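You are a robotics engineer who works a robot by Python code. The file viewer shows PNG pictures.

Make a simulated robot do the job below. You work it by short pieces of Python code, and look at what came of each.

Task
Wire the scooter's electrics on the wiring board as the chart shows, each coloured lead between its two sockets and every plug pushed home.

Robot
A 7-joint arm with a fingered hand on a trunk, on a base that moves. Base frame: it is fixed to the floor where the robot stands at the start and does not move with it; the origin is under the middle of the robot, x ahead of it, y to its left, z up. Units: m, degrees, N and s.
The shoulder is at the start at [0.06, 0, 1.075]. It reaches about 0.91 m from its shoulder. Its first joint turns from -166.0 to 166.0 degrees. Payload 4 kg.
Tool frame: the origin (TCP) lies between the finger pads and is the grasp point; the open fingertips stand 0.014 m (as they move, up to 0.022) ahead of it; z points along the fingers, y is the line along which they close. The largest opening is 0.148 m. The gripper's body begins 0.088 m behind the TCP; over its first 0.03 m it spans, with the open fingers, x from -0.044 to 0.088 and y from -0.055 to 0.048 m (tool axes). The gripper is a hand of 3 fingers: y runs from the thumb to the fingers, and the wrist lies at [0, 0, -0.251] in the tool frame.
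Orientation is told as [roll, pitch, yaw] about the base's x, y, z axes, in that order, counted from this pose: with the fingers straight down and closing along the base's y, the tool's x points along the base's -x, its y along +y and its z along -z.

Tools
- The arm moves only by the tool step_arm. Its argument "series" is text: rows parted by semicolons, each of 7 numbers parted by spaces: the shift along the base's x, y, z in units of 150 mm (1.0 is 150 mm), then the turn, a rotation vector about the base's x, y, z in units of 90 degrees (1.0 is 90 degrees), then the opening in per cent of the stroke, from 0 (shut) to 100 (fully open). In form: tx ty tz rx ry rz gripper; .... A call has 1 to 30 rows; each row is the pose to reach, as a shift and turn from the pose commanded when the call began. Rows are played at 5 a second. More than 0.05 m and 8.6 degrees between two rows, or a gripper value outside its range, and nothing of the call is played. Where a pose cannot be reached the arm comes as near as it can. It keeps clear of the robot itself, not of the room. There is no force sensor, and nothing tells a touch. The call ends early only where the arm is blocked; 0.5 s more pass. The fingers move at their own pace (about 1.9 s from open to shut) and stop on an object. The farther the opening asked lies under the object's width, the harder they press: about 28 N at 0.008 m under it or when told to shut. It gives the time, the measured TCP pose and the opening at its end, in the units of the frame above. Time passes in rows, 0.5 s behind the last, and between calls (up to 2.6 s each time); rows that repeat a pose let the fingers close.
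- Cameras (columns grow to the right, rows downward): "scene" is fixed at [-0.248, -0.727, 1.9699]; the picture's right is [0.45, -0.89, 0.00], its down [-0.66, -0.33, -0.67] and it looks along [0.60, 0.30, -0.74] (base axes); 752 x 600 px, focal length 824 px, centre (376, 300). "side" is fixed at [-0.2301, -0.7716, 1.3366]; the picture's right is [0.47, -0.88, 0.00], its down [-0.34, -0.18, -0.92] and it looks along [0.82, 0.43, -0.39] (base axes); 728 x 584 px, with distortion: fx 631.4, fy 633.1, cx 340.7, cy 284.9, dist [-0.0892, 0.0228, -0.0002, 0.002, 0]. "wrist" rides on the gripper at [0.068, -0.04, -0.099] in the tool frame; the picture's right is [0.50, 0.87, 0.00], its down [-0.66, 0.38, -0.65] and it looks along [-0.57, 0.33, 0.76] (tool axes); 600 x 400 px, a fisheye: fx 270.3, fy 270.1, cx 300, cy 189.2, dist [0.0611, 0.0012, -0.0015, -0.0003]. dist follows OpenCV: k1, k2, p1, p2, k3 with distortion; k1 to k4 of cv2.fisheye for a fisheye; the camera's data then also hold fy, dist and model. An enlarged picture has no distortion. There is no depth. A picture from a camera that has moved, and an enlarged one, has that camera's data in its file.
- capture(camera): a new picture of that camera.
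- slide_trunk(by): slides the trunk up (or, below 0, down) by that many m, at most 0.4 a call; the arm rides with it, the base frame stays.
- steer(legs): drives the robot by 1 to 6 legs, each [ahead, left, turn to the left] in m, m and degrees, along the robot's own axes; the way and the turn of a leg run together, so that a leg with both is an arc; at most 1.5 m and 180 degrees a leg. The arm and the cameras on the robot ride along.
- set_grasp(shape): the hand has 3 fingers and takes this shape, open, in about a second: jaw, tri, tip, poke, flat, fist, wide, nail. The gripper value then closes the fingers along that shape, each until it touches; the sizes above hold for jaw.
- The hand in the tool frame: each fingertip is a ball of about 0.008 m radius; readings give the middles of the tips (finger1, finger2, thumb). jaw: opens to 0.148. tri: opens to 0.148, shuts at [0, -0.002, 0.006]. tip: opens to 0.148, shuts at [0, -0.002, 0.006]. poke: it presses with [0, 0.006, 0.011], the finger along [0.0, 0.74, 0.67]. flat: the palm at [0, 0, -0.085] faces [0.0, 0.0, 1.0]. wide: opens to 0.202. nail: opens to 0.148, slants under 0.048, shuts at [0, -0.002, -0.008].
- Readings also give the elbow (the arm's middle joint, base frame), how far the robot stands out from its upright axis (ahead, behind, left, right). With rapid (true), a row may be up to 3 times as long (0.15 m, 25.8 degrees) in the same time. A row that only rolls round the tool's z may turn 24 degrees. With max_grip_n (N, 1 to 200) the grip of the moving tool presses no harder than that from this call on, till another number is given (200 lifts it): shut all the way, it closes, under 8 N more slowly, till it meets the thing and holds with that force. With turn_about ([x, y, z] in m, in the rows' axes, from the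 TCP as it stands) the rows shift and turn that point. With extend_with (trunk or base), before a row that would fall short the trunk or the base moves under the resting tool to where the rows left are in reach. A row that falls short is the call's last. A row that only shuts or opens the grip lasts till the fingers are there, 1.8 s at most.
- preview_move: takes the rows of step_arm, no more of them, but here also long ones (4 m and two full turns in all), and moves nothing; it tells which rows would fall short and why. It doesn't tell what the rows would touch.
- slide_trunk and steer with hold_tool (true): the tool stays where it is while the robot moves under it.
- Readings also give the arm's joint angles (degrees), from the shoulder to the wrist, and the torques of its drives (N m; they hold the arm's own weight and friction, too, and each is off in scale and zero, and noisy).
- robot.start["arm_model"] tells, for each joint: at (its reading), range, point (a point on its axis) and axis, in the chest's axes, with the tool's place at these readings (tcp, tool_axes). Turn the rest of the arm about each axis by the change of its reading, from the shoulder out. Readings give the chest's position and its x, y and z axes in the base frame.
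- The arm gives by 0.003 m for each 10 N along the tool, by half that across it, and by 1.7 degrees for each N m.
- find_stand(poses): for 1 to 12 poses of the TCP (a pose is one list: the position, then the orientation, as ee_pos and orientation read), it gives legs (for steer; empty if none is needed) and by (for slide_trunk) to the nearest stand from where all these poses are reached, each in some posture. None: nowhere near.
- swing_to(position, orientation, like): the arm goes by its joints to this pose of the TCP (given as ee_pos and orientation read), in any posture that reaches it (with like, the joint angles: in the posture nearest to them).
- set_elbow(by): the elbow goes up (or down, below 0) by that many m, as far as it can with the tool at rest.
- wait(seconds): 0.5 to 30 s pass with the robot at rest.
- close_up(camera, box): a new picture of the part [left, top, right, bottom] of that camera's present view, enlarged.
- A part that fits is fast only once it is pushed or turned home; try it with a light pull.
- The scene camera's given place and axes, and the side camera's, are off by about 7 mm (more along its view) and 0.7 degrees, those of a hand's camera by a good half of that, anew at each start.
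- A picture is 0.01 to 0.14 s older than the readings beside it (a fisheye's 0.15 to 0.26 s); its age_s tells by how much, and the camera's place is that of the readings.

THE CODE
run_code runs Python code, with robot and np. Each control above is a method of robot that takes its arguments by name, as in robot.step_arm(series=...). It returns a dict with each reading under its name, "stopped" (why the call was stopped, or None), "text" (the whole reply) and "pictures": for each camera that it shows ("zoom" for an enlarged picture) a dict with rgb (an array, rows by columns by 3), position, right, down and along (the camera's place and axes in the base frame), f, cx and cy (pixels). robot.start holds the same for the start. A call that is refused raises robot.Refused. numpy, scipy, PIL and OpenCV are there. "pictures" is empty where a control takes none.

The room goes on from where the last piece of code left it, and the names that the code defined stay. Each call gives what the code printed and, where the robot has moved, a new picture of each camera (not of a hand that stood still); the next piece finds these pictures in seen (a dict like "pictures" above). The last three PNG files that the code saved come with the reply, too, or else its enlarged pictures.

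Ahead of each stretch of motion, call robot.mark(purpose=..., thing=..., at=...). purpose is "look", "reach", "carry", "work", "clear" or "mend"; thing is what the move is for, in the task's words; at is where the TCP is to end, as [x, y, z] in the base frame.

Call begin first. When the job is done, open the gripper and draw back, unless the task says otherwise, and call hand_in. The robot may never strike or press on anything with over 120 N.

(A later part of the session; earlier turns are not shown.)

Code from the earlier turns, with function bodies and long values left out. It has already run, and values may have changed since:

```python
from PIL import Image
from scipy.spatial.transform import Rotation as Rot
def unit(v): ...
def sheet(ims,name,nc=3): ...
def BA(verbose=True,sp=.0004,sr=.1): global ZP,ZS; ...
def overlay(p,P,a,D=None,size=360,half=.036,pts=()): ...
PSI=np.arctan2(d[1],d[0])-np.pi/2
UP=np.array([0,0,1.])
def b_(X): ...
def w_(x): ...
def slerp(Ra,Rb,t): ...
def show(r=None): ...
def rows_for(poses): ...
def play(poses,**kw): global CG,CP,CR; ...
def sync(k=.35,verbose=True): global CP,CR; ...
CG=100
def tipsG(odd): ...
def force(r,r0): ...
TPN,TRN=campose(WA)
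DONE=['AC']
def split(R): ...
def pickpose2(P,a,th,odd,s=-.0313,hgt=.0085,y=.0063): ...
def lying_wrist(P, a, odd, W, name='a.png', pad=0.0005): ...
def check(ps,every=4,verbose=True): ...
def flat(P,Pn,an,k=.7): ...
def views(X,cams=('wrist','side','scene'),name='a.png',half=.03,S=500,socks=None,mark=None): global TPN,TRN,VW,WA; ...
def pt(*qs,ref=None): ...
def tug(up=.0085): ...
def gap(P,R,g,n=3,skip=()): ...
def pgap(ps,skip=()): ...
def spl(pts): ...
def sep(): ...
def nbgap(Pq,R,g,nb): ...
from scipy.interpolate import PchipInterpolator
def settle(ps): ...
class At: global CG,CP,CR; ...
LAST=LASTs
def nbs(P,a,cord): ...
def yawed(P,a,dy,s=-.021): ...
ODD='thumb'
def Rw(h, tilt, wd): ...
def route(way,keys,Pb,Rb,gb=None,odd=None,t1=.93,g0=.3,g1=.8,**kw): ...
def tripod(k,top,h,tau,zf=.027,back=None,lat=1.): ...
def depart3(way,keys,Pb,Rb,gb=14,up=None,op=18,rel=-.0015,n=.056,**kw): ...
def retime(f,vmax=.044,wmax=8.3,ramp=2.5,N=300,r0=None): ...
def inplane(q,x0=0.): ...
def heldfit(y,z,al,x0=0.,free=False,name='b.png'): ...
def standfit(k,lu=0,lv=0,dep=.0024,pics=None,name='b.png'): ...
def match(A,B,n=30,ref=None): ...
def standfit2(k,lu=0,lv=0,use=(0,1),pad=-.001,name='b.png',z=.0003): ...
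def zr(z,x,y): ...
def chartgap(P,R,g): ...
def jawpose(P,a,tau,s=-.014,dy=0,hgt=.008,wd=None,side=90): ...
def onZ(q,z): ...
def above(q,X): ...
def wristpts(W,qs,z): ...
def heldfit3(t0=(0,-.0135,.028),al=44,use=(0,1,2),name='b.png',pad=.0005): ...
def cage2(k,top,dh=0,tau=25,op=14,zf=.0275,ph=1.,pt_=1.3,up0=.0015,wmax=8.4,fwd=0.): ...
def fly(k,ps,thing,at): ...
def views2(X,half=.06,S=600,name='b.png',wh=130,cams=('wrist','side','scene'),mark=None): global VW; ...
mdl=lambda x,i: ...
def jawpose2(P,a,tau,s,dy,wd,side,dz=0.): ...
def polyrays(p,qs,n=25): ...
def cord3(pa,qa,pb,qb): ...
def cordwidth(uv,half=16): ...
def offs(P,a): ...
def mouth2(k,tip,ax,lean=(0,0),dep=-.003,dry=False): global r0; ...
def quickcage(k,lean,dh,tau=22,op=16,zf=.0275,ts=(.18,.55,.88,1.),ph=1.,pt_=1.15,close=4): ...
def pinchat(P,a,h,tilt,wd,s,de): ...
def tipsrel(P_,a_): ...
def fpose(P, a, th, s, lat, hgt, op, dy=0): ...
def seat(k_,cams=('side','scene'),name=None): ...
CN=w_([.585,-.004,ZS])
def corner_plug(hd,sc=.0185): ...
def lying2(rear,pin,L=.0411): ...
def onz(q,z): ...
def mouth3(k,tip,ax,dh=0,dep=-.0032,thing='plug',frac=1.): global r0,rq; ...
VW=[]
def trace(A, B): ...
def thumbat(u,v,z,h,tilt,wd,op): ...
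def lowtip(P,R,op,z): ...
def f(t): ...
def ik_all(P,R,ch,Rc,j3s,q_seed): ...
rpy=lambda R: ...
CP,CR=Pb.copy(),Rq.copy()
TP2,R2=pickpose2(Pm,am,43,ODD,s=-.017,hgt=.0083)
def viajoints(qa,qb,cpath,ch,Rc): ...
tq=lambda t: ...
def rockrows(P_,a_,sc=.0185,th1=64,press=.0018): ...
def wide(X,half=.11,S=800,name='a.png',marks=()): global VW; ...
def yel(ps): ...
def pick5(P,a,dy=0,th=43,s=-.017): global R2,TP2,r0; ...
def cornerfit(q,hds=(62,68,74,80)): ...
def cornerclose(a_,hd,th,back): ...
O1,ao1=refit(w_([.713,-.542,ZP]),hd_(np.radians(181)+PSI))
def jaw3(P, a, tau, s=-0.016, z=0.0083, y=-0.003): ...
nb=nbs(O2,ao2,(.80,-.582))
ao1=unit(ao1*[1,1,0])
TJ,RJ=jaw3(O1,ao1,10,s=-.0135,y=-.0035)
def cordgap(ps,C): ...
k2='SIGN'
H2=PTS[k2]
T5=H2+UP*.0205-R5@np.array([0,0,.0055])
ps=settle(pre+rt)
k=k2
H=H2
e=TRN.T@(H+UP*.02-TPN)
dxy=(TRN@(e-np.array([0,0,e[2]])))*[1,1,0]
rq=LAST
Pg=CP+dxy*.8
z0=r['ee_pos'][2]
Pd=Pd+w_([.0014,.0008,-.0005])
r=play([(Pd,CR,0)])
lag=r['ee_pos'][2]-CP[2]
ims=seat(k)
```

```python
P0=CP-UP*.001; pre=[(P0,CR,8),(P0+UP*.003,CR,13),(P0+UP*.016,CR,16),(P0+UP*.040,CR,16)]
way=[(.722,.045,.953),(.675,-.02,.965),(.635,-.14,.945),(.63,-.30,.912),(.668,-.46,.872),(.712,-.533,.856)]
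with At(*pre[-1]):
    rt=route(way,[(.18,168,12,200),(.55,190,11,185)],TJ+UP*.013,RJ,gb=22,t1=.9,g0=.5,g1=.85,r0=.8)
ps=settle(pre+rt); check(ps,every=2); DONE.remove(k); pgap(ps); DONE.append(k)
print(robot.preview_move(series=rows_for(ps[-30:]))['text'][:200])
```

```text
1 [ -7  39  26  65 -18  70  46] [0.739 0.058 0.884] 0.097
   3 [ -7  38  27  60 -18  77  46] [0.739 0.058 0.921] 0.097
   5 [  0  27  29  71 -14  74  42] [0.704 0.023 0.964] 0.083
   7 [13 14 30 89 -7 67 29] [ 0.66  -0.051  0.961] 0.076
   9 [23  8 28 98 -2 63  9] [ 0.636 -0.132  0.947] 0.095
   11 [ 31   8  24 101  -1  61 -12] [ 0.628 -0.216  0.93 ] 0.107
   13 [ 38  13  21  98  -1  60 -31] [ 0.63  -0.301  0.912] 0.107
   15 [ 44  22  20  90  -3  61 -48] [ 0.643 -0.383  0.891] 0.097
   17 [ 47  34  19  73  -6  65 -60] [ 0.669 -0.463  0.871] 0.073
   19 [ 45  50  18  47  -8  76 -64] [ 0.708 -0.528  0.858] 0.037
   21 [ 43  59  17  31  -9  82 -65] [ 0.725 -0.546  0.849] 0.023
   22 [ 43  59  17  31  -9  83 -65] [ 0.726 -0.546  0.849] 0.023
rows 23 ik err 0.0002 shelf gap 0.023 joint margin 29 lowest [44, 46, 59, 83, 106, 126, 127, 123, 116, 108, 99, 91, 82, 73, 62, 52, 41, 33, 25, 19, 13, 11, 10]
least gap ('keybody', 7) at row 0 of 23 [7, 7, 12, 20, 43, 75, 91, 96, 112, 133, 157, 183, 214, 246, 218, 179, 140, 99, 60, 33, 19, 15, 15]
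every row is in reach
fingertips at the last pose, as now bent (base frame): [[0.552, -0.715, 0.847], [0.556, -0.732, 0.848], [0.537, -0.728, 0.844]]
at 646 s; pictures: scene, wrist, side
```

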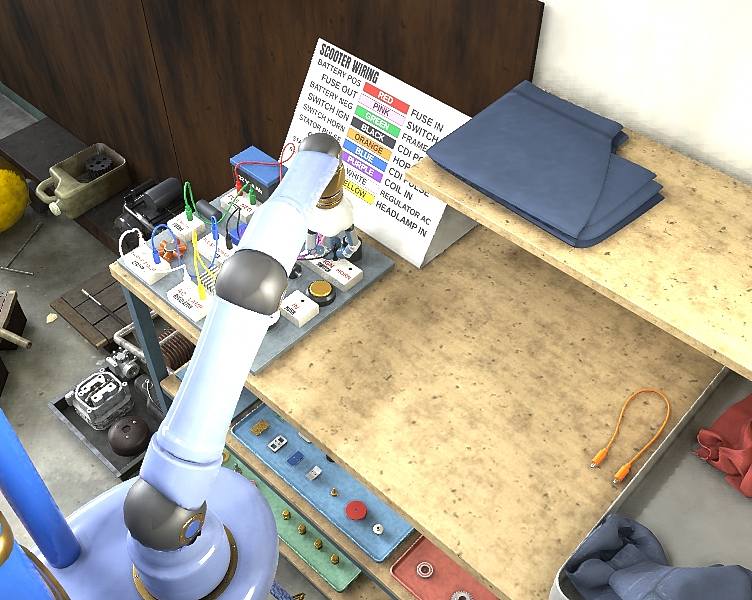

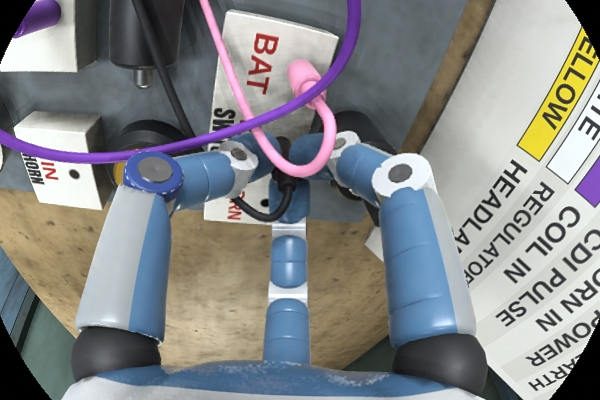

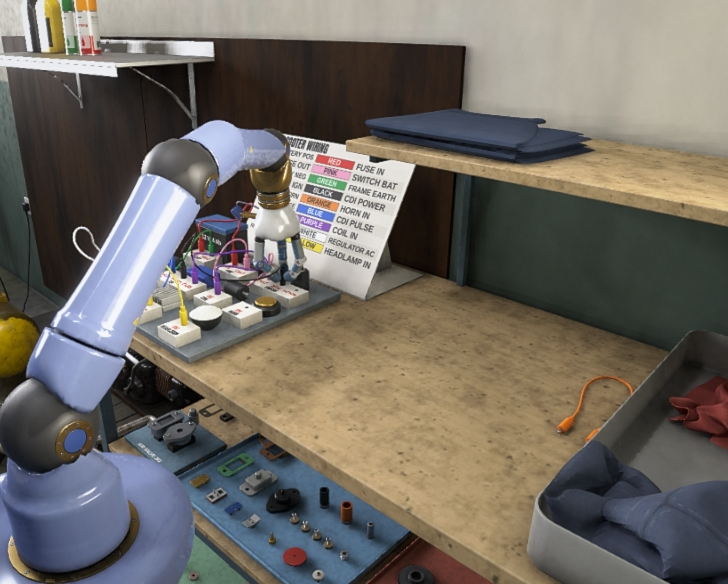

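```python
T13,R13=jaw3(O1,ao1,13,s=-.0135,y=-.0035)
with At(*pre[-1]):
    rt=route(way,[(.18,168,12,200),(.55,190,13,185)],T13+UP*.012,R13,gb=22,t1=.9,g0=.5,g1=.85,r0=.8)
ps=settle(pre+rt); check(ps,verbose=False)
robot.mark(purpose='clear',thing='black plug in SWITCH IGN',at=ps[4][0].tolist())
r=play(ps[:5])
robot.mark(purpose='reach',thing='first plug of the orange lead',at=TJ.tolist())
r=play(ps[5:]); W=sync(); show()
Pn,an_=lying_wrist(O1,ao1,ODD,W,name='b.png')
views(O1-ao1*.014+UP*.008,half=.04,S=550)
for k_ in ('FOUT','SIGN','SBAT','CCOIL','CPOWER'): seat(k_)
```

```text
rows 23 ik err 0.0001 shelf gap 0.036 joint margin 38 lowest [44, 46, 59, 83, 106, 126, 127, 123, 116, 107, 99, 91, 82, 72, 62, 51, 40, 32, 25, 18, 12, 9, 9]
err mm [ 0.5 -0.5  0.4] deg [ 0.02 -0.28  0.03]
t 651.9 tcp(b) [ 0.7262 -0.5462  0.8495] ori [11.5, -6.6, -75.8] open 0.0317 q [44.5, 54.4, 15.8, 40.9, -4.9, 75.1, -66.2] elbow [ 0.4026 -0.3587  1.0836] chest [ 0.1263 -0.1581  0.9137]
tips [ 21.6  12.    5.8 -20.6  12.6   6.2  -0.4 -23.1   6.3] tau [0.41, -28.62, 1.25, -5.02, 0.14, -0.2, -0.07]
wrist sees it off by [ 0.6 -1.5  0. ] turn 0.2 0.11 105
FOUT lean [2.6 1. ] front [-0.28 -0.83  0.17] 0.13 160
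SIGN lean [1.  0.9] front [-0.01  0.01 -0.73] 0.0 89
SBAT lean [-1.2 -1.2] front [-0.01  0.01  0.52] 0.17 85
CCOIL lean [1.9 0.7] front [-0.14 -0.52 -0.34] 0.03 196
CPOWER lean [ 0.7 -0.6] front [ 0.   -0.39 -0.23] 0.02 192
at 652 s; pictures: scene, wrist, side, b.png, a.png
```

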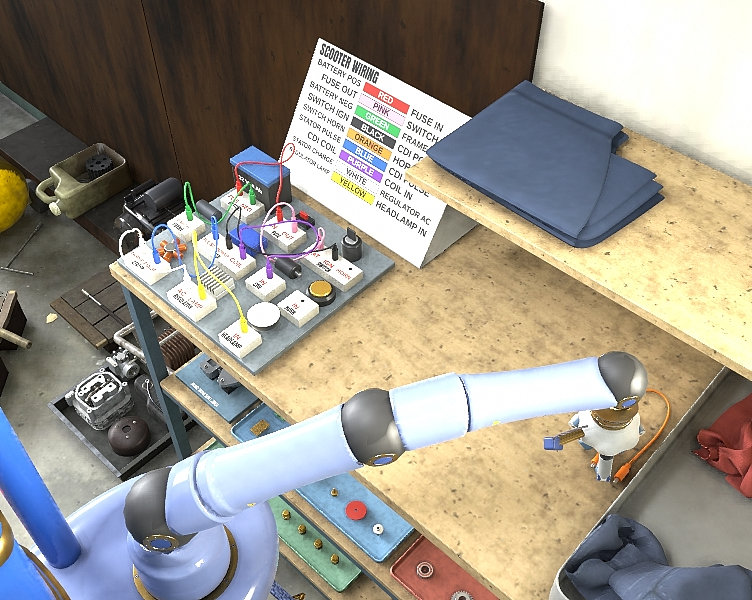

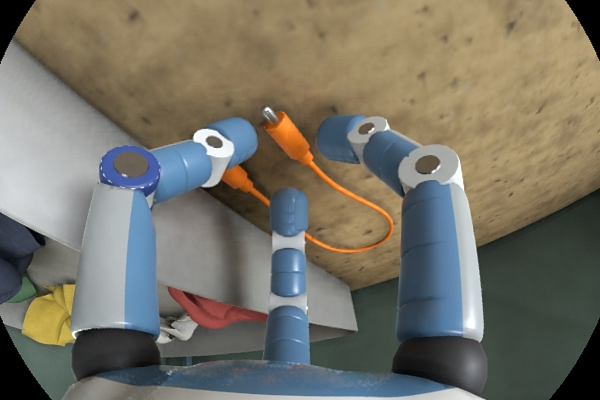

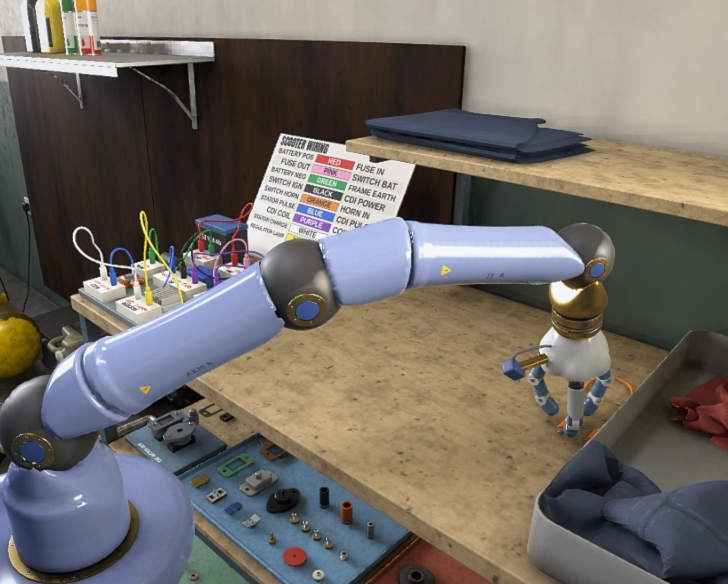

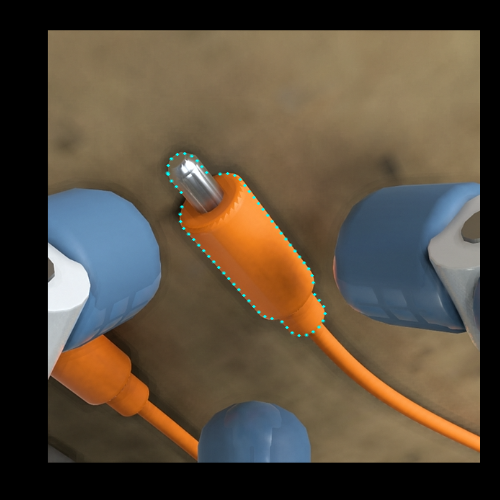

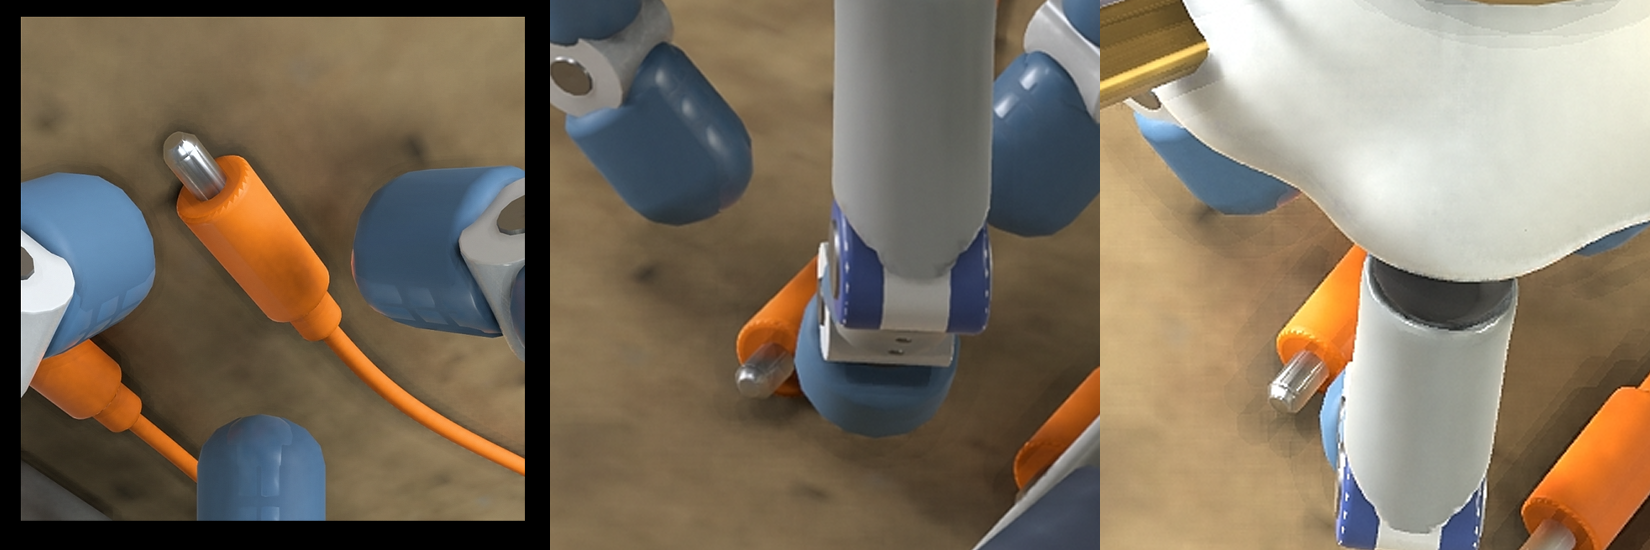

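```python
Pm,am=flat(O1,Pn,an_,.6)
TJ,RJ=jaw3(Pm,am,8.5,s=-.0135,y=-.0032)
ps=[(TJ+UP*.006,slerp(CR,RJ,.7),21),(TJ+UP*.002,RJ,21),(TJ,RJ,20),(TJ,RJ,4),(TJ-UP*.0005,RJ,4)]
check(ps,every=2); r0=LAST
r=play(ps,max_grip_n=5); print('tcp-cmd',np.round(b_(np.array(r['ee_pos'])-CP)*1000,1),'F',force(r,r0),'tips',tipsG(ODD))
views(O1-ao1*.014+UP*.004,half=.034,S=550)
print(np.round(np.array([b_(TPN+TRN@np.array(t)-O1) for t in LAST['fingertips']])*1000,1))
```

```text
1 [ 41  62  14  27  -7  85 -66] [ 0.726 -0.546  0.838] 0.021
   3 [ 41  62  14  28  -7  84 -66] [ 0.726 -0.546  0.836] 0.022
   4 [ 41  62  14  28  -7  84 -66] [ 0.726 -0.546  0.835] 0.022
rows 5 ik err 0.0002 shelf gap 0.021 joint margin 25 lowest [3, 0, -2, -1, -1]
tcp-cmd [ 0.9 -0.4  0.2] F [ 0.9 -0.8  1.9] tips [[12.8, 7.0, 4.6], [-12.2, 6.1, 4.4], [0.1, -14.5, 4.9]]
[[ 13.2  10.6   7.2]
 [ 25.1 -11.3   9.1]
 [  1.4 -11.3   5.1]]
at 654 s; pictures: scene, wrist, side, a.png
```

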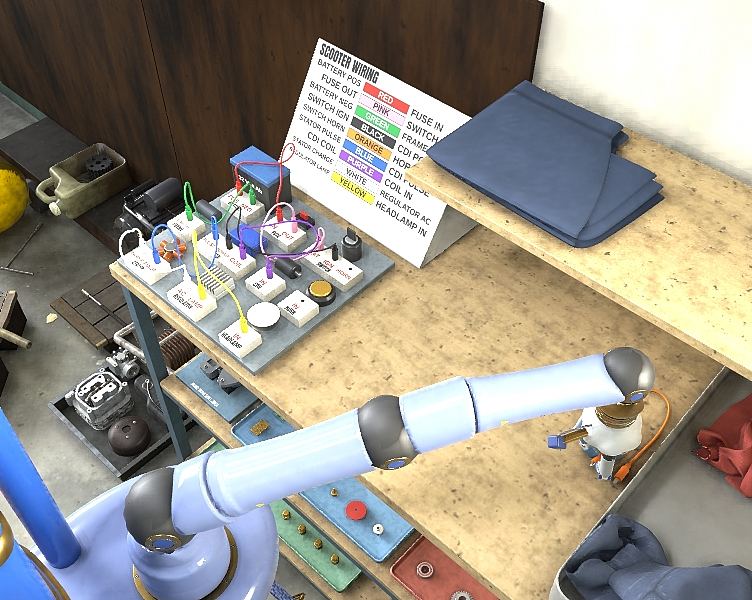

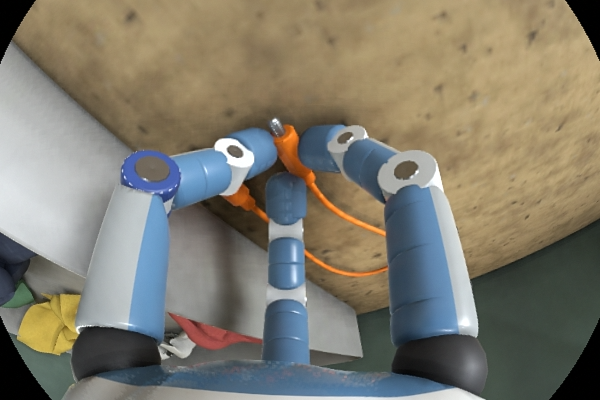

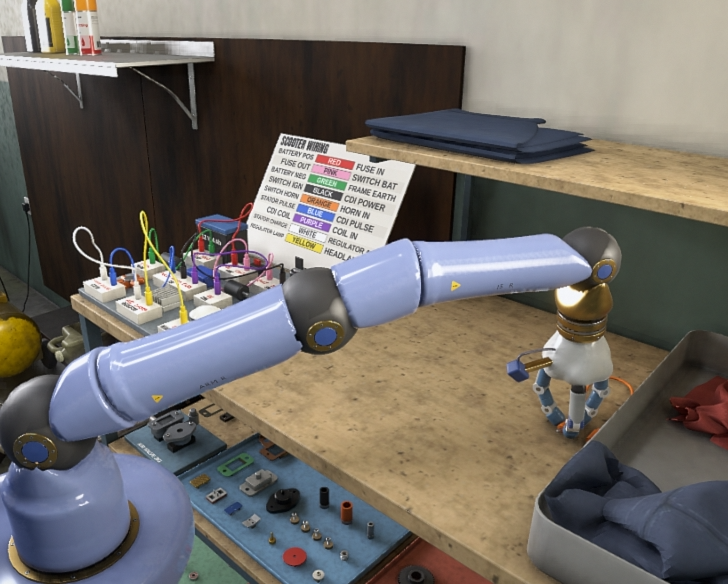

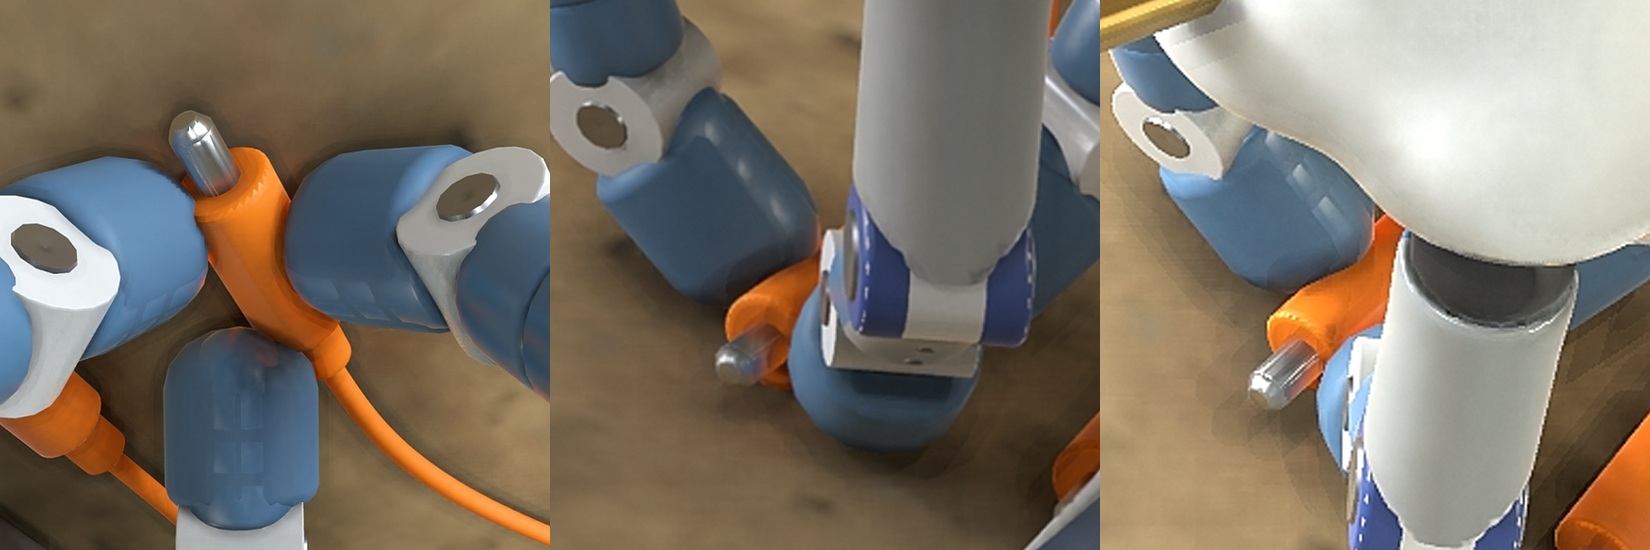

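```python
z=CP[2]+.0006; u0,v0=b_(CP)[:2]
c_,L_=spl([CP.copy()]+[w_([u,v,z]) for u,v in ((.688,-.540),(.648,-.508),(.624,-.44),(.616,-.33),(.610,-.18))])
I_=PchipInterpolator([0,.09,.21,.37,.62,1],[0,-14,-48,-76,-90,-98]); Ra_=CR.copy()
ps=settle(retime(lambda t:(c_(t),Rot.from_euler('z',float(I_(t)),degrees=True).as_matrix()@Ra_,4),vmax=.028))
check(ps,every=3); pgap(ps); print([round((p[0][2]-CP[2])*1000,1) for p in ps]); print([nbgap(*p,nb)[0][0] for p in ps[:8]])
```

```text
2 [ 44  48  12  53  -6  71 -53] [ 0.69  -0.541  0.836] 0.054
   5 [ 41  39   6  69  -4  63 -28] [ 0.659 -0.521  0.836] 0.076
   8 [34 32 -1 81 -4 59 -2] [ 0.636 -0.485  0.836] 0.087
   11 [23 26 -6 92 -5 57 26] [ 0.621 -0.414  0.836] 0.09
   14 [ 13  21  -6 100  -7  57  45] [ 0.616 -0.331  0.836] 0.089
   17 [  3  18  -5 104  -8  58  62] [ 0.613 -0.247  0.836] 0.089
   20 [ -4  17  -3 105  -9  59  73] [ 0.61  -0.184  0.836] 0.09
   22 [ -4  17  -3 105  -9  60  73] [ 0.61  -0.18   0.836] 0.09
rows 23 ik err 0.0001 shelf gap 0.026 joint margin 31 lowest [-1, -1, -1, -1, -1, -1, -1, -1, -1, -1, -1, -1, -1, -1, -1, -1, -1, -1, -1, -1, -1, -1, -1]
least gap ('tray', 19) at row 1 of 23 [21, 19, 19, 22, 25, 30, 38, 49, 65, 84, 110, 139, 168, 197, 224, 200, 176, 153, 132, 116, 106, 103, 103]
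[np.float64(0.1), np.float64(0.3), np.float64(0.6), np.float64(0.7), np.float64(0.7), np.float64(0.6), np.float64(0.6), np.float64(0.6), np.float64(0.6), np.float64(0.6), np.float64(0.6), np.float64(0.6), np.float64(0.6), np.float64(0.6), np.float64(0.6), np.float64(0.6), np.float64(0.6), np.float64(0.6), np.float64(0.6), np.float64(0.6), np.float64(0.6), np.float64(0.6), np.float64(0.6)]
[15.0, 14.9, 16.4, 23.1, 32.8, 44.2, 57.9, 73.6]
at 654 s; pictures: none, as the robot has not moved
```

```python
robot.mark(purpose='carry',thing='first plug of the orange lead, out from under the shelf and turned toward the board',at=ps[-1][0].tolist())
r0=LAST; r=play(ps); print(tipsG(ODD),np.round(b_(np.array(r['ee_pos'])-CP)*1000,1))
W=sync()
views(CP-UP*.008,half=.036,S=550)
```

```text
[[11.4, 6.8, 4.9], [-12.0, 5.2, 4.3], [-0.1, -11.9, 4.5]] [-0.   0.3  1.8]
err mm [-0.4  0.1  2. ] deg [-0.06 -0.1   0.13]
at 659 s; pictures: scene, wrist, side, a.png
```

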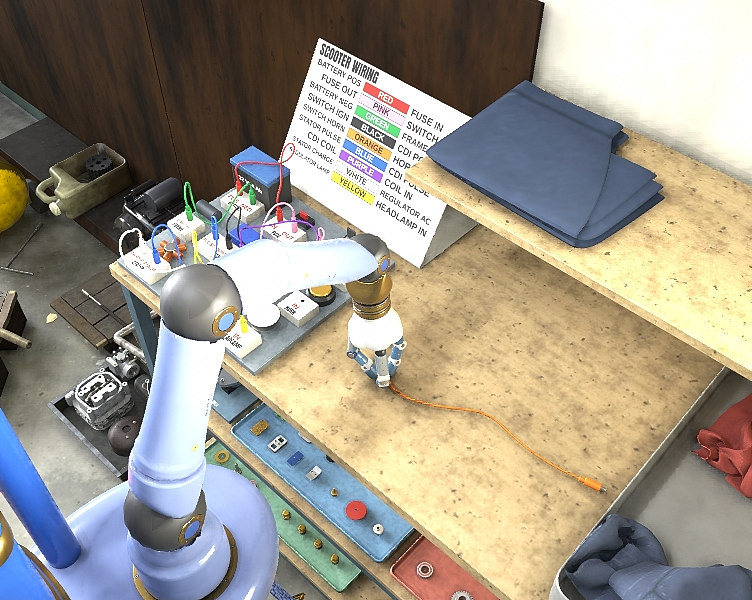

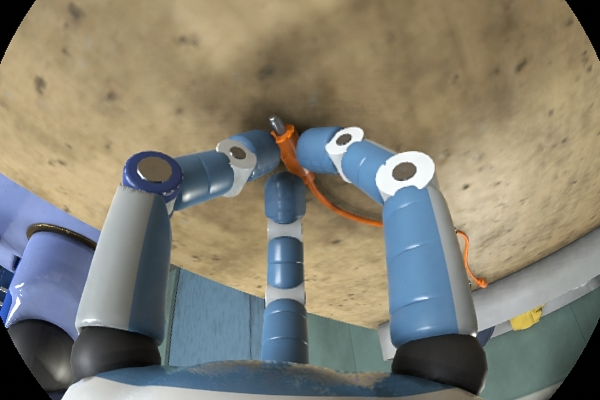

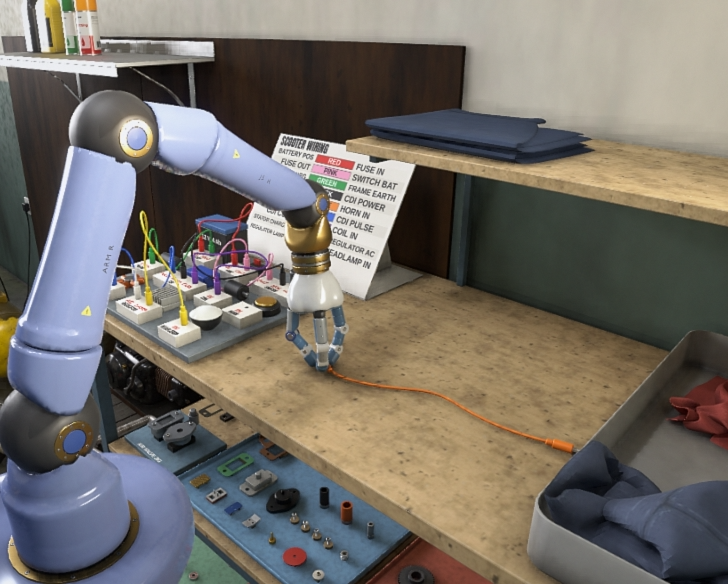

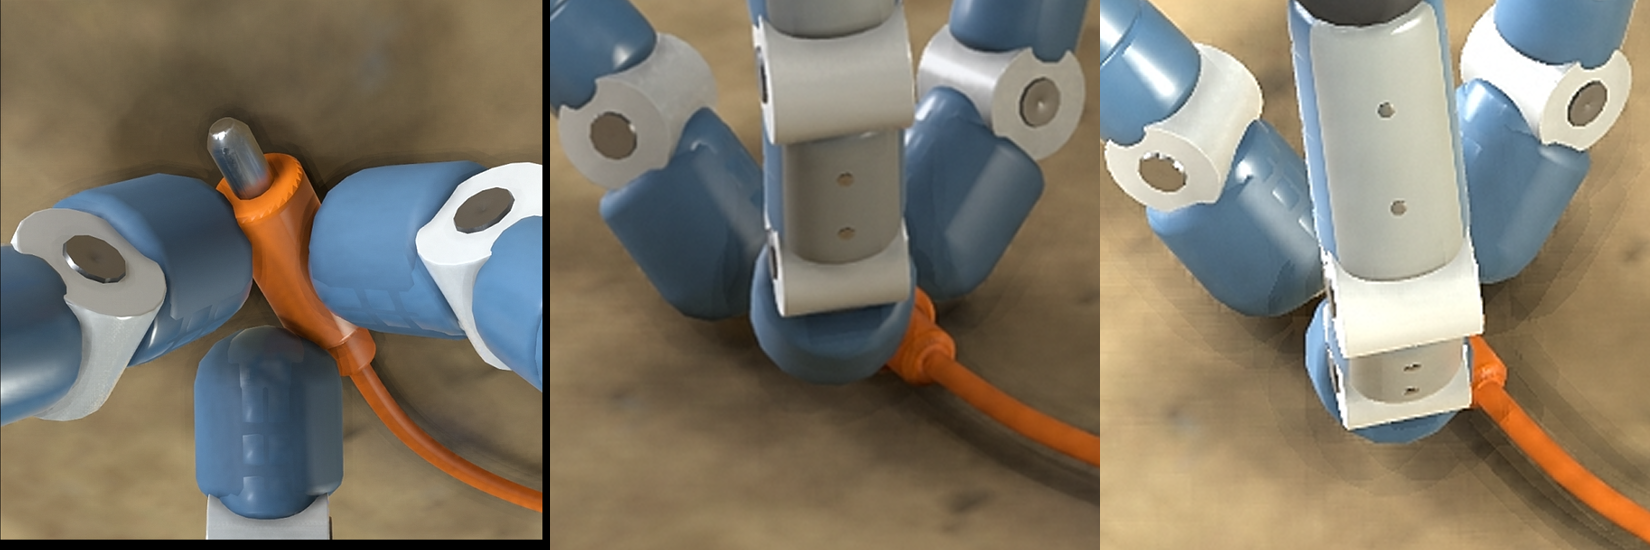

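```python
Pe=CP+CR@RJ.T@(Pm-TJ); Pe[2]=ZP; ae=unit((CR@RJ.T@am)*[1,1,0]); print(b_(Pe),np.degrees(np.arctan2(ae[1],ae[0])-PSI))
Pe,ae=lying_wrist(Pe,ae,ODD,W,name='b.png'); Pe[2]=ZP
Pq,Rq=pickpose2(*yawed(Pe,ae,5,-.017),43,ODD,s=-.017)
pre=[(CP-UP*.001,CR,12),(CP+UP*.002,CR,17)]
with At(*pre[-1]):
    mid=b_((pre[-1][0]+Pq)/2); rt=route([(b_(CP)[0],b_(CP)[1],CP[2]+.012),(mid[0],mid[1],Pq[2]+.016)],[],Pq+UP*.014,Rq,gb=13,t1=.97,r0=1.)
ps=settle(pre+rt); check(ps,every=3); pgap(ps)
print([nbgap(*p,nbs(Pe,ae,(.625,-.24)))[0][0] for p in ps]); print([round(np.degrees(np.linalg.norm(split(p[1])[0]))) for p in ps])
```

```text
[ 0.6146 -0.1678  0.8252] 83.06561861514932
wrist sees it off by [-1.   5.3  0. ] turn 18.5 0.17 22
   2 [ -3  17  -4 104  -4  61  69] [ 0.61  -0.18   0.839] 0.086
   5 [10 22 -2 97 17 72 51] [ 0.609 -0.18   0.845] 0.069
   8 [20 31  0 90 30 85 43] [ 0.611 -0.18   0.852] 0.069
   11 [22 34  1 88 33 88 43] [ 0.617 -0.178  0.85 ] 0.072
rows 12 ik err 0.0 shelf gap 0.066 joint margin 27 lowest [-2, 1, 3, 4, 5, 6, 8, 10, 12, 12, 11, 10]
least gap ('board', 98) at row 1 of 12 [100, 98, 102, 110, 118, 126, 131, 134, 135, 135, 135, 135]
[-4.3, -1.1, -0.2, 0.1, 0.2, 0.6, 1.3, 2.8, 5.1, 6.6, 7.0, 6.9]
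[9, 9, 5, 4, 11, 18, 25, 33, 39, 42, 43, 43]
at 659 s; pictures: b.png
```

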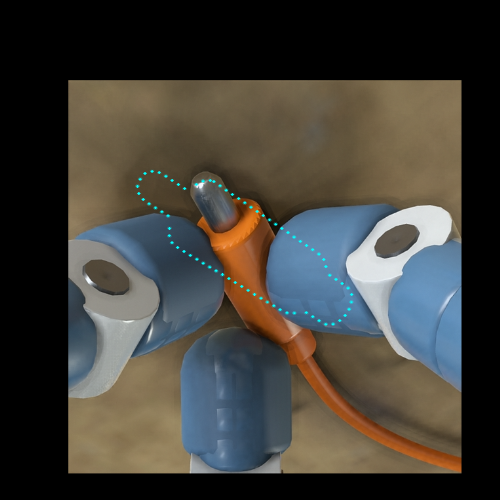

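```python
Pe=CP+CR@RJ.T@(Pm-TJ); Pe[2]=ZP; ae=unit((CR@RJ.T@am)*[1,1,0])
Pq,Rq=pickpose2(*yawed(Pe,ae,4,-.017),43,ODD,s=-.017)
pre=[(CP-UP*.0005,CR,13),(CP+UP*.004,CR,17)]
with At(*pre[-1]):
    Ra_=CR.copy(); Pa_=CP.copy(); Pb_=Pq+UP*.014
    rt=retime(lambda t:(Pa_+(Pb_-Pa_)*t+UP*.012*np.sin(np.pi*t**.6),slerp(Ra_,Rq,t),17-4*t),r0=1.)
ps=settle(pre+rt); check(ps,every=3)
print([nbgap(*p,nbs(Pe,ae,(.62,-.24)))[0][0] for p in ps])
```

```text
2 [ -4  17  -4 103  -5  62  70] [ 0.61  -0.18   0.848] 0.085
   5 [  8  19  -4 100  16  68  59] [ 0.611 -0.182  0.856] 0.079
   8 [ 19  24  -3 100  34  74  51] [ 0.612 -0.183  0.852] 0.1
   11 [ 23  26  -3 101  42  77  49] [ 0.613 -0.184  0.85 ] 0.121
   12 [ 23  26  -3 101  42  77  49] [ 0.613 -0.184  0.85 ] 0.121
rows 13 ik err 0.0001 shelf gap 0.079 joint margin 38 lowest [-1, 3, 11, 17, 19, 18, 17, 15, 13, 11, 11, 10, 10]
[-1.6, 1.7, 6.2, 11.9, 13.5, 13.0, 11.9, 10.5, 8.9, 7.8, 7.1, 6.9, 6.9]
at 659 s; pictures: none, as the robot has not moved
```

```python
robot.mark(purpose='reach',thing='first plug of the orange lead, in the pinch for plugging',at=Pq.tolist())
r=play(ps); W=sync()
views(Pe-ae*.014,half=.04,S=550)
```

```text
err mm [ 0.5 -0.2 -1.6] deg [ 0.05  0.13 -0.07]
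at 662 s; pictures: scene, wrist, side, a.png
```

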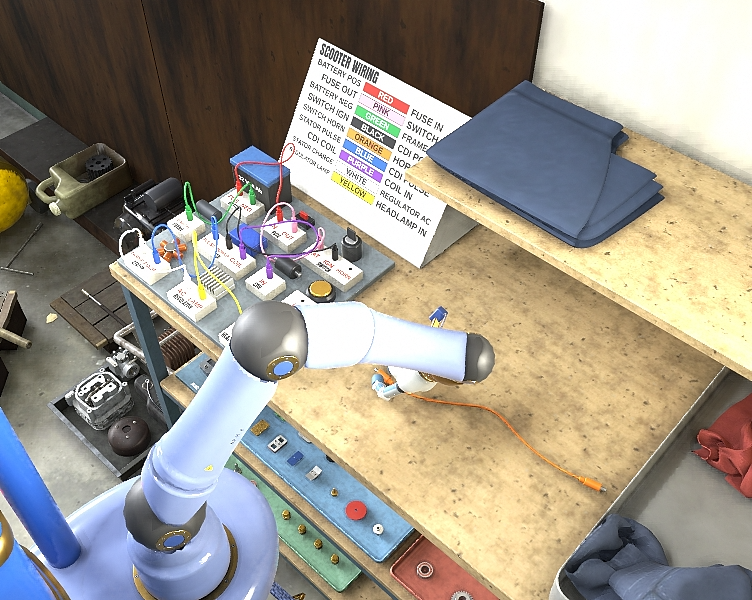

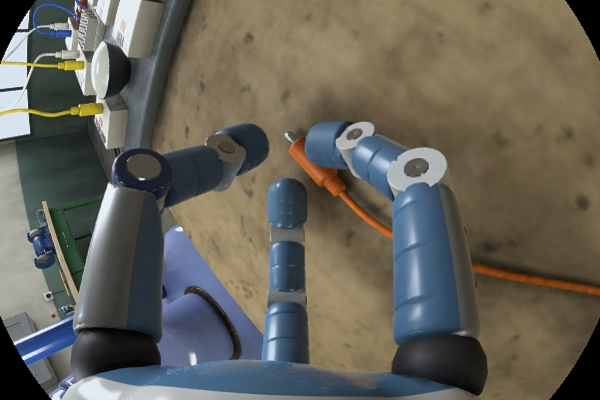

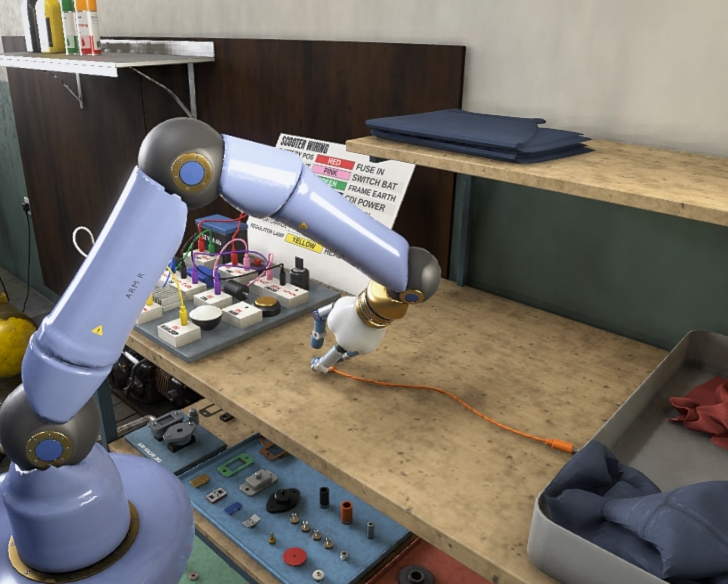

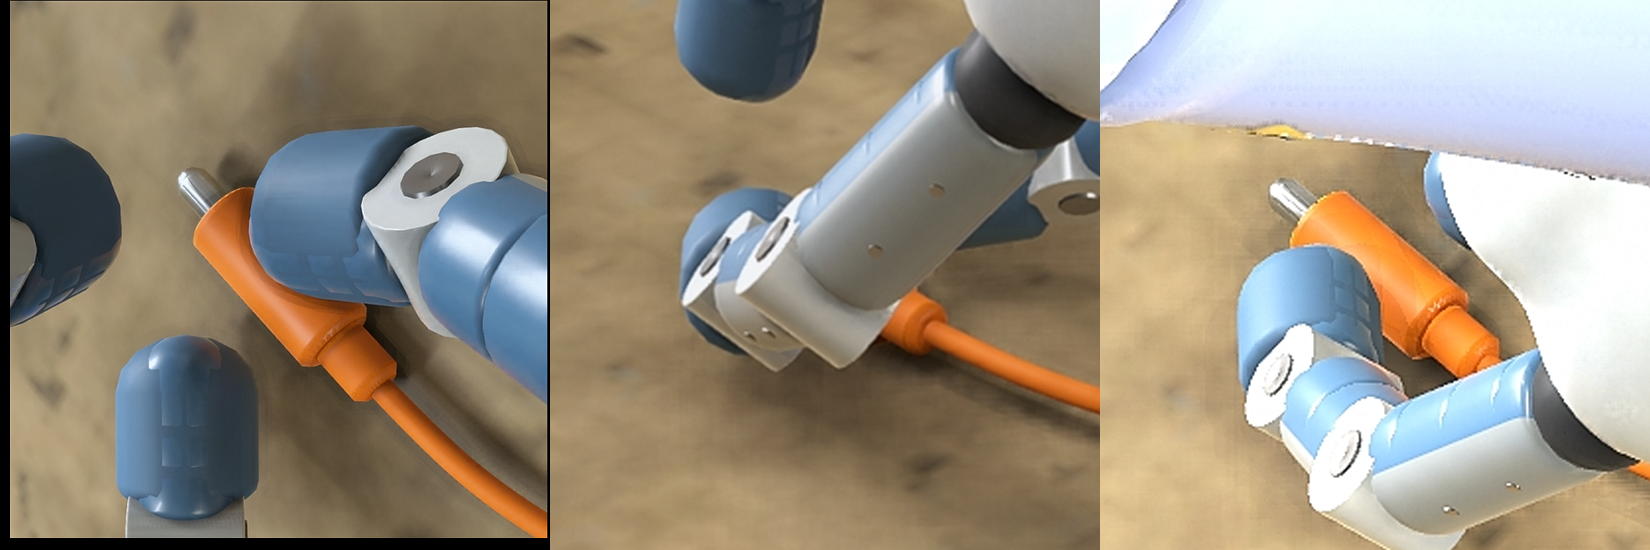

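```python
pin=onz((1285,193),ZP); rear=onz((1476,357),ZP); a0=unit(pin-rear); P0_=(pin+rear)/2+a0*.01415; print(np.linalg.norm(pin-rear),b_(P0_),np.degrees(np.arctan2(a0[1],a0[0])-PSI))
print(np.round(b_(pt((192,181),(1285,193))),4),np.round(b_(pt((378,386),(1476,357),(926,336))),4))
Pn,an_=lying_wrist(P0_,a0,ODD,W,name='b.png')
print(b_(Pn),np.degrees(np.arctan2(an_[1],an_[0])-PSI))
```

```text
0.040596916293323564 [ 0.6146 -0.1679  0.8252] 85.70125550024181
point [ 614.8 -162.1  825.7] miss [0.1 0.1]
point [ 611.6 -203.2  825.1] miss [0.5 1.  0.6]
[ 0.6148 -0.1621  0.8257] [ 0.6116 -0.2032  0.8251]
wrist sees it off by [-1.5 -0.8  0. ] turn 0.4 0.06 73
[ 0.6131 -0.1687  0.8252] 86.1088938741195
at 662 s; pictures: b.png
```

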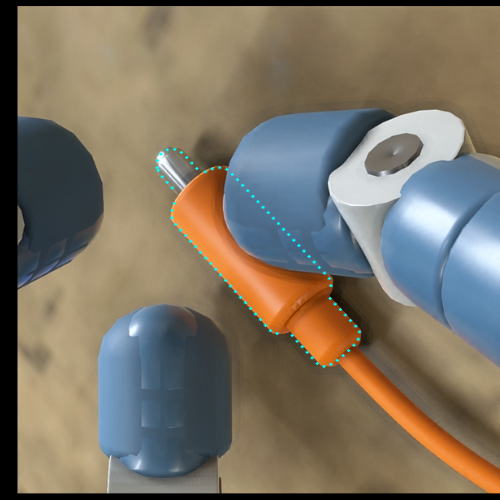

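```python
Pm,am=flat(P0_,Pn,an_,.6)
pick5(Pm,am,0)
```

```text
tcp-cmd [0.5 1.1 2.2] F [-1.3 -1.4  6.6] tips [[11.6, 4.5, 5.0], [-11.8, 3.0, 5.2], [-0.1, -9.8, 4.1]] sep 23.4
at 664 s; pictures: scene, wrist, side, b.png
```

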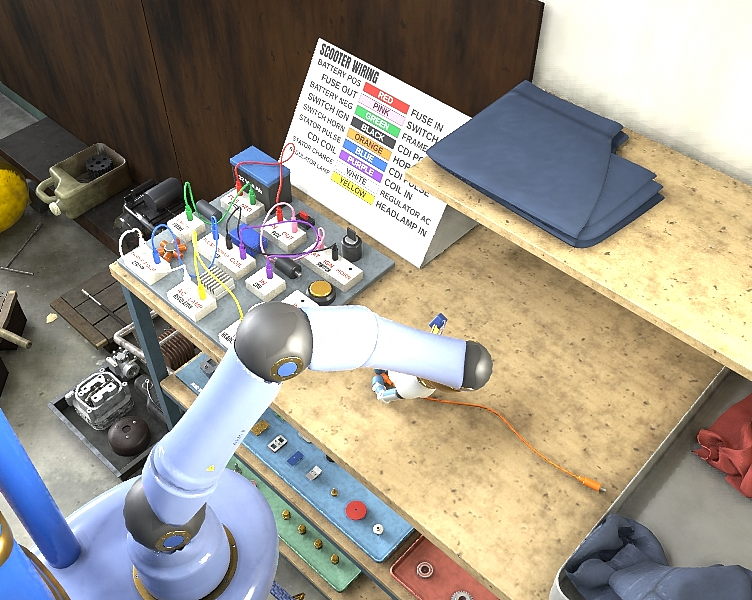

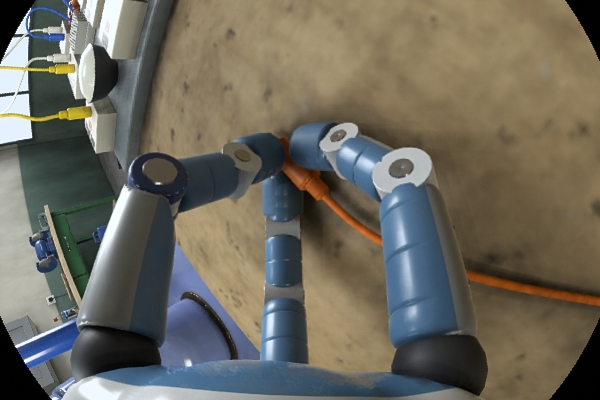

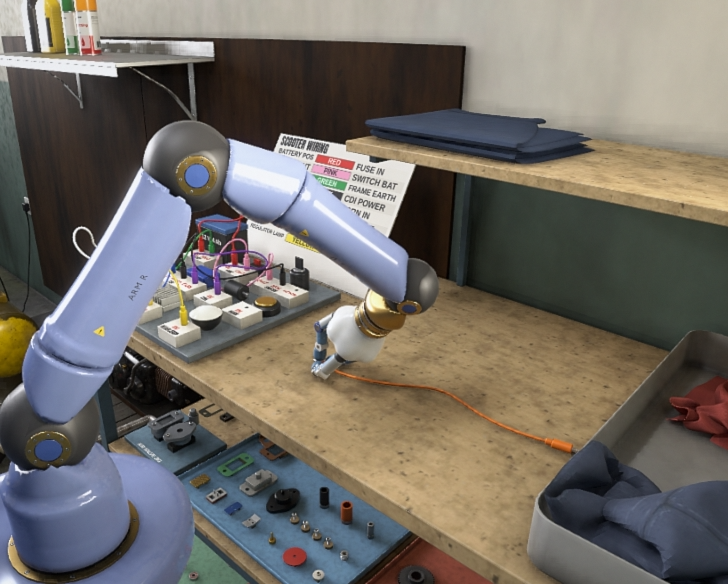

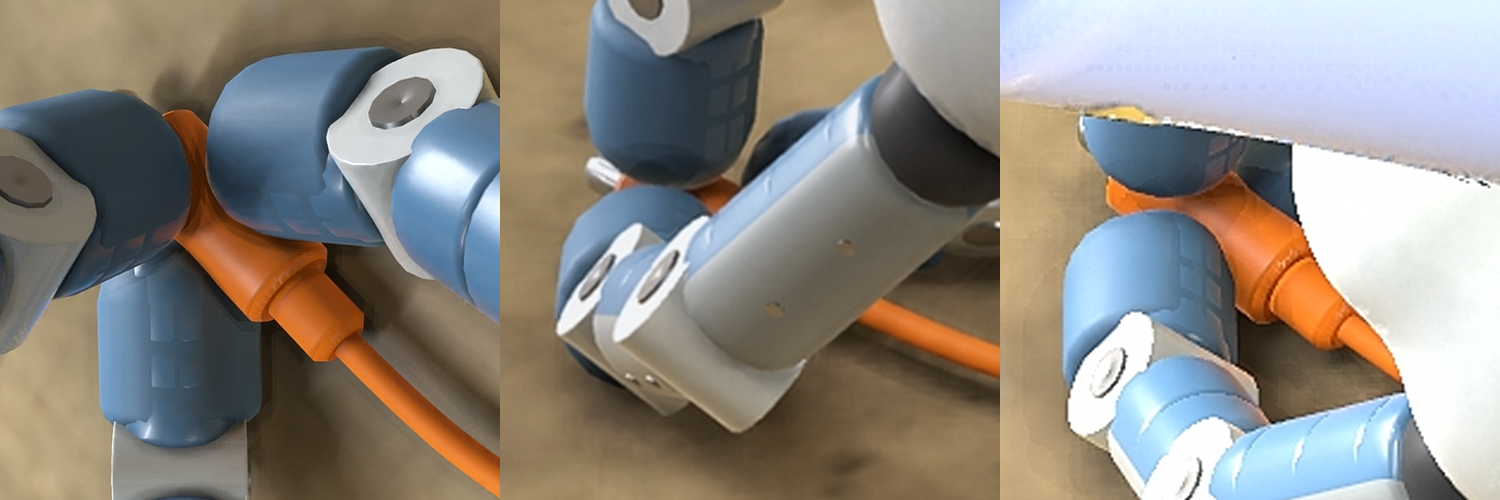

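```python
pre=[(TP2+UP*z-am*b,CR,CG) for z,b in ((.001,0),(.005,0),(.014,.001))]
Pc,ac=corner_plug(62,.0185); Pb,Rb=pickpose2(Pc+UP*.008,ac,43,ODD,s=-.0175,hgt=.0083)
way=[(.608,-.165,.875),(.597,-.10,.897),(.587,-.035,.899)]
with At(*pre[-1]):
    rt=route(way,[],Pb,Rb,t1=.9,vmax=.03)
ps=settle(pre+rt)
check(ps,every=3); pgap(ps)
robot.mark(purpose='carry',thing='first plug of the orange lead',at=Pb.tolist())
r=play(ps); print(tipsG(ODD),round(sep(),1))
W=sync()
views(Pc+UP*.008-ac*.014,half=.034,S=600,socks=['HORNIN'],mark=CN,cams=('wrist','side'))
```

```text
2 [ 26  26   0 101  41  76  50] [ 0.613 -0.185  0.85 ] 0.123
   5 [ 22  15   0 111  46  68  60] [ 0.605 -0.149  0.884] 0.145
   8 [ 15   3   4 124  53  54  73] [ 0.591 -0.066  0.901] 0.18
   11 [  9   2  10 128  59  44  75] [ 0.586 -0.006  0.885] 0.195
   13 [  9   3  10 128  60  43  75] [ 0.586 -0.002  0.882] 0.196
rows 14 ik err 0.0001 shelf gap 0.123 joint margin 19 lowest [-1, 3, 12, 17, 31, 47, 55, 61, 64, 62, 54, 47, 45, 45]
least gap ('bHORN', 9) at row 12 of 14 [143, 143, 145, 143, 135, 119, 100, 80, 60, 38, 20, 12, 9, 9]
[[12.0, 5.3, 4.9], [-11.1, 4.3, 5.0], [-0.3, -8.9, 2.6]] 23.1
err mm [ 0.5 -1.   1. ] deg [-0.14  0.18  0.27]
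HORNIN 0.2 ok;
at 667 s; pictures: scene, wrist, side, a.png
```

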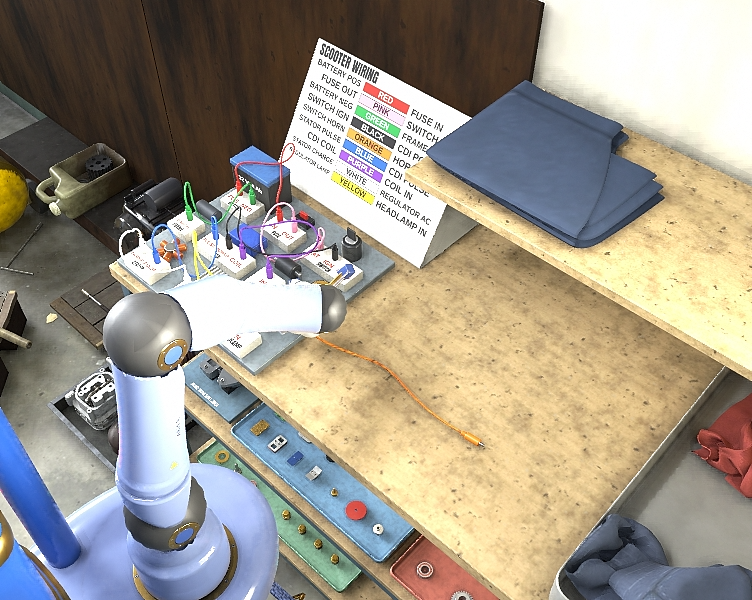

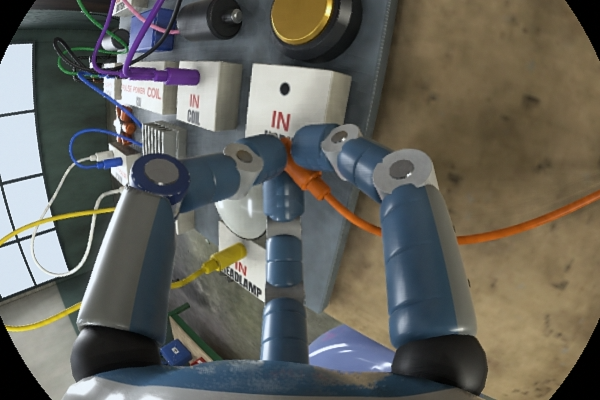

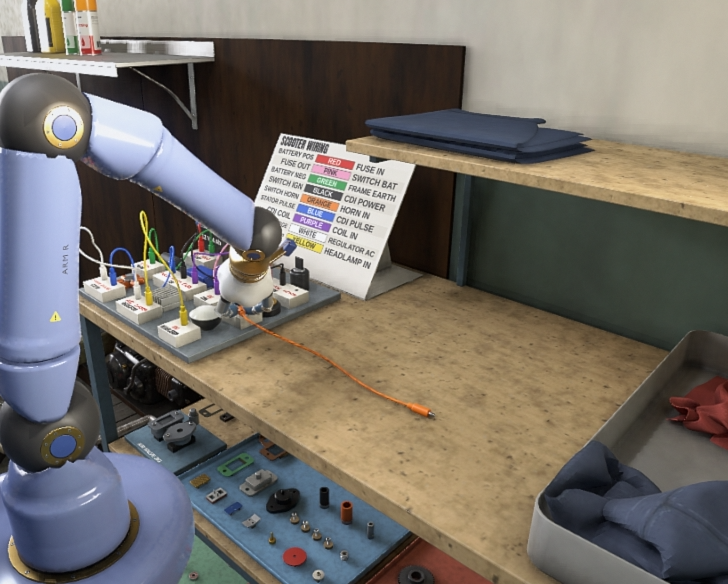

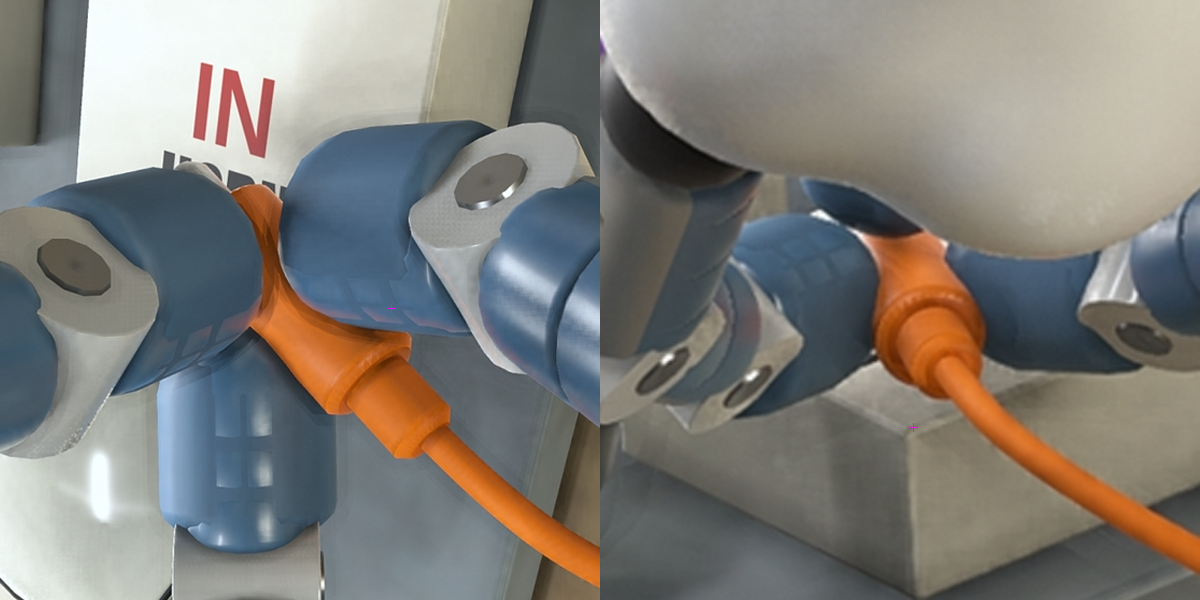

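```python
P_,a_=lying2([(423,436),(944,365)],(194,177))
ps,Pc,ac=rockrows(P_,a_,th1=63,press=.0016)
check(ps,verbose=False); print([gap(*p,n=2) for p in ps[-2:]])
Image.fromarray(np.hstack([overlay(VW[i][0],P_,a_,size=500,half=.03) for i in (0,1)])).save('b.png')
```

```text
point [ -7.  -15.5  15.5] miss [0.1 0.1]
front [ 9.3 15.1 15. ] hd 62.0 pitch -0.8 disc 19.6
shift [-0.6  1.2 -9.2] thumb s -9.0 opens ahead by 7.8 ends ahead of corner 6.7
rows 9 ik err 0.0 shelf gap 0.198 joint margin 8 lowest [40, 36, 35, 29, 28, 26, 24, 22, 22]
[[('bHORN', 1), ('board', 5)], [('bHORN', 1), ('board', 5)]]
at 667 s; pictures: b.png
```

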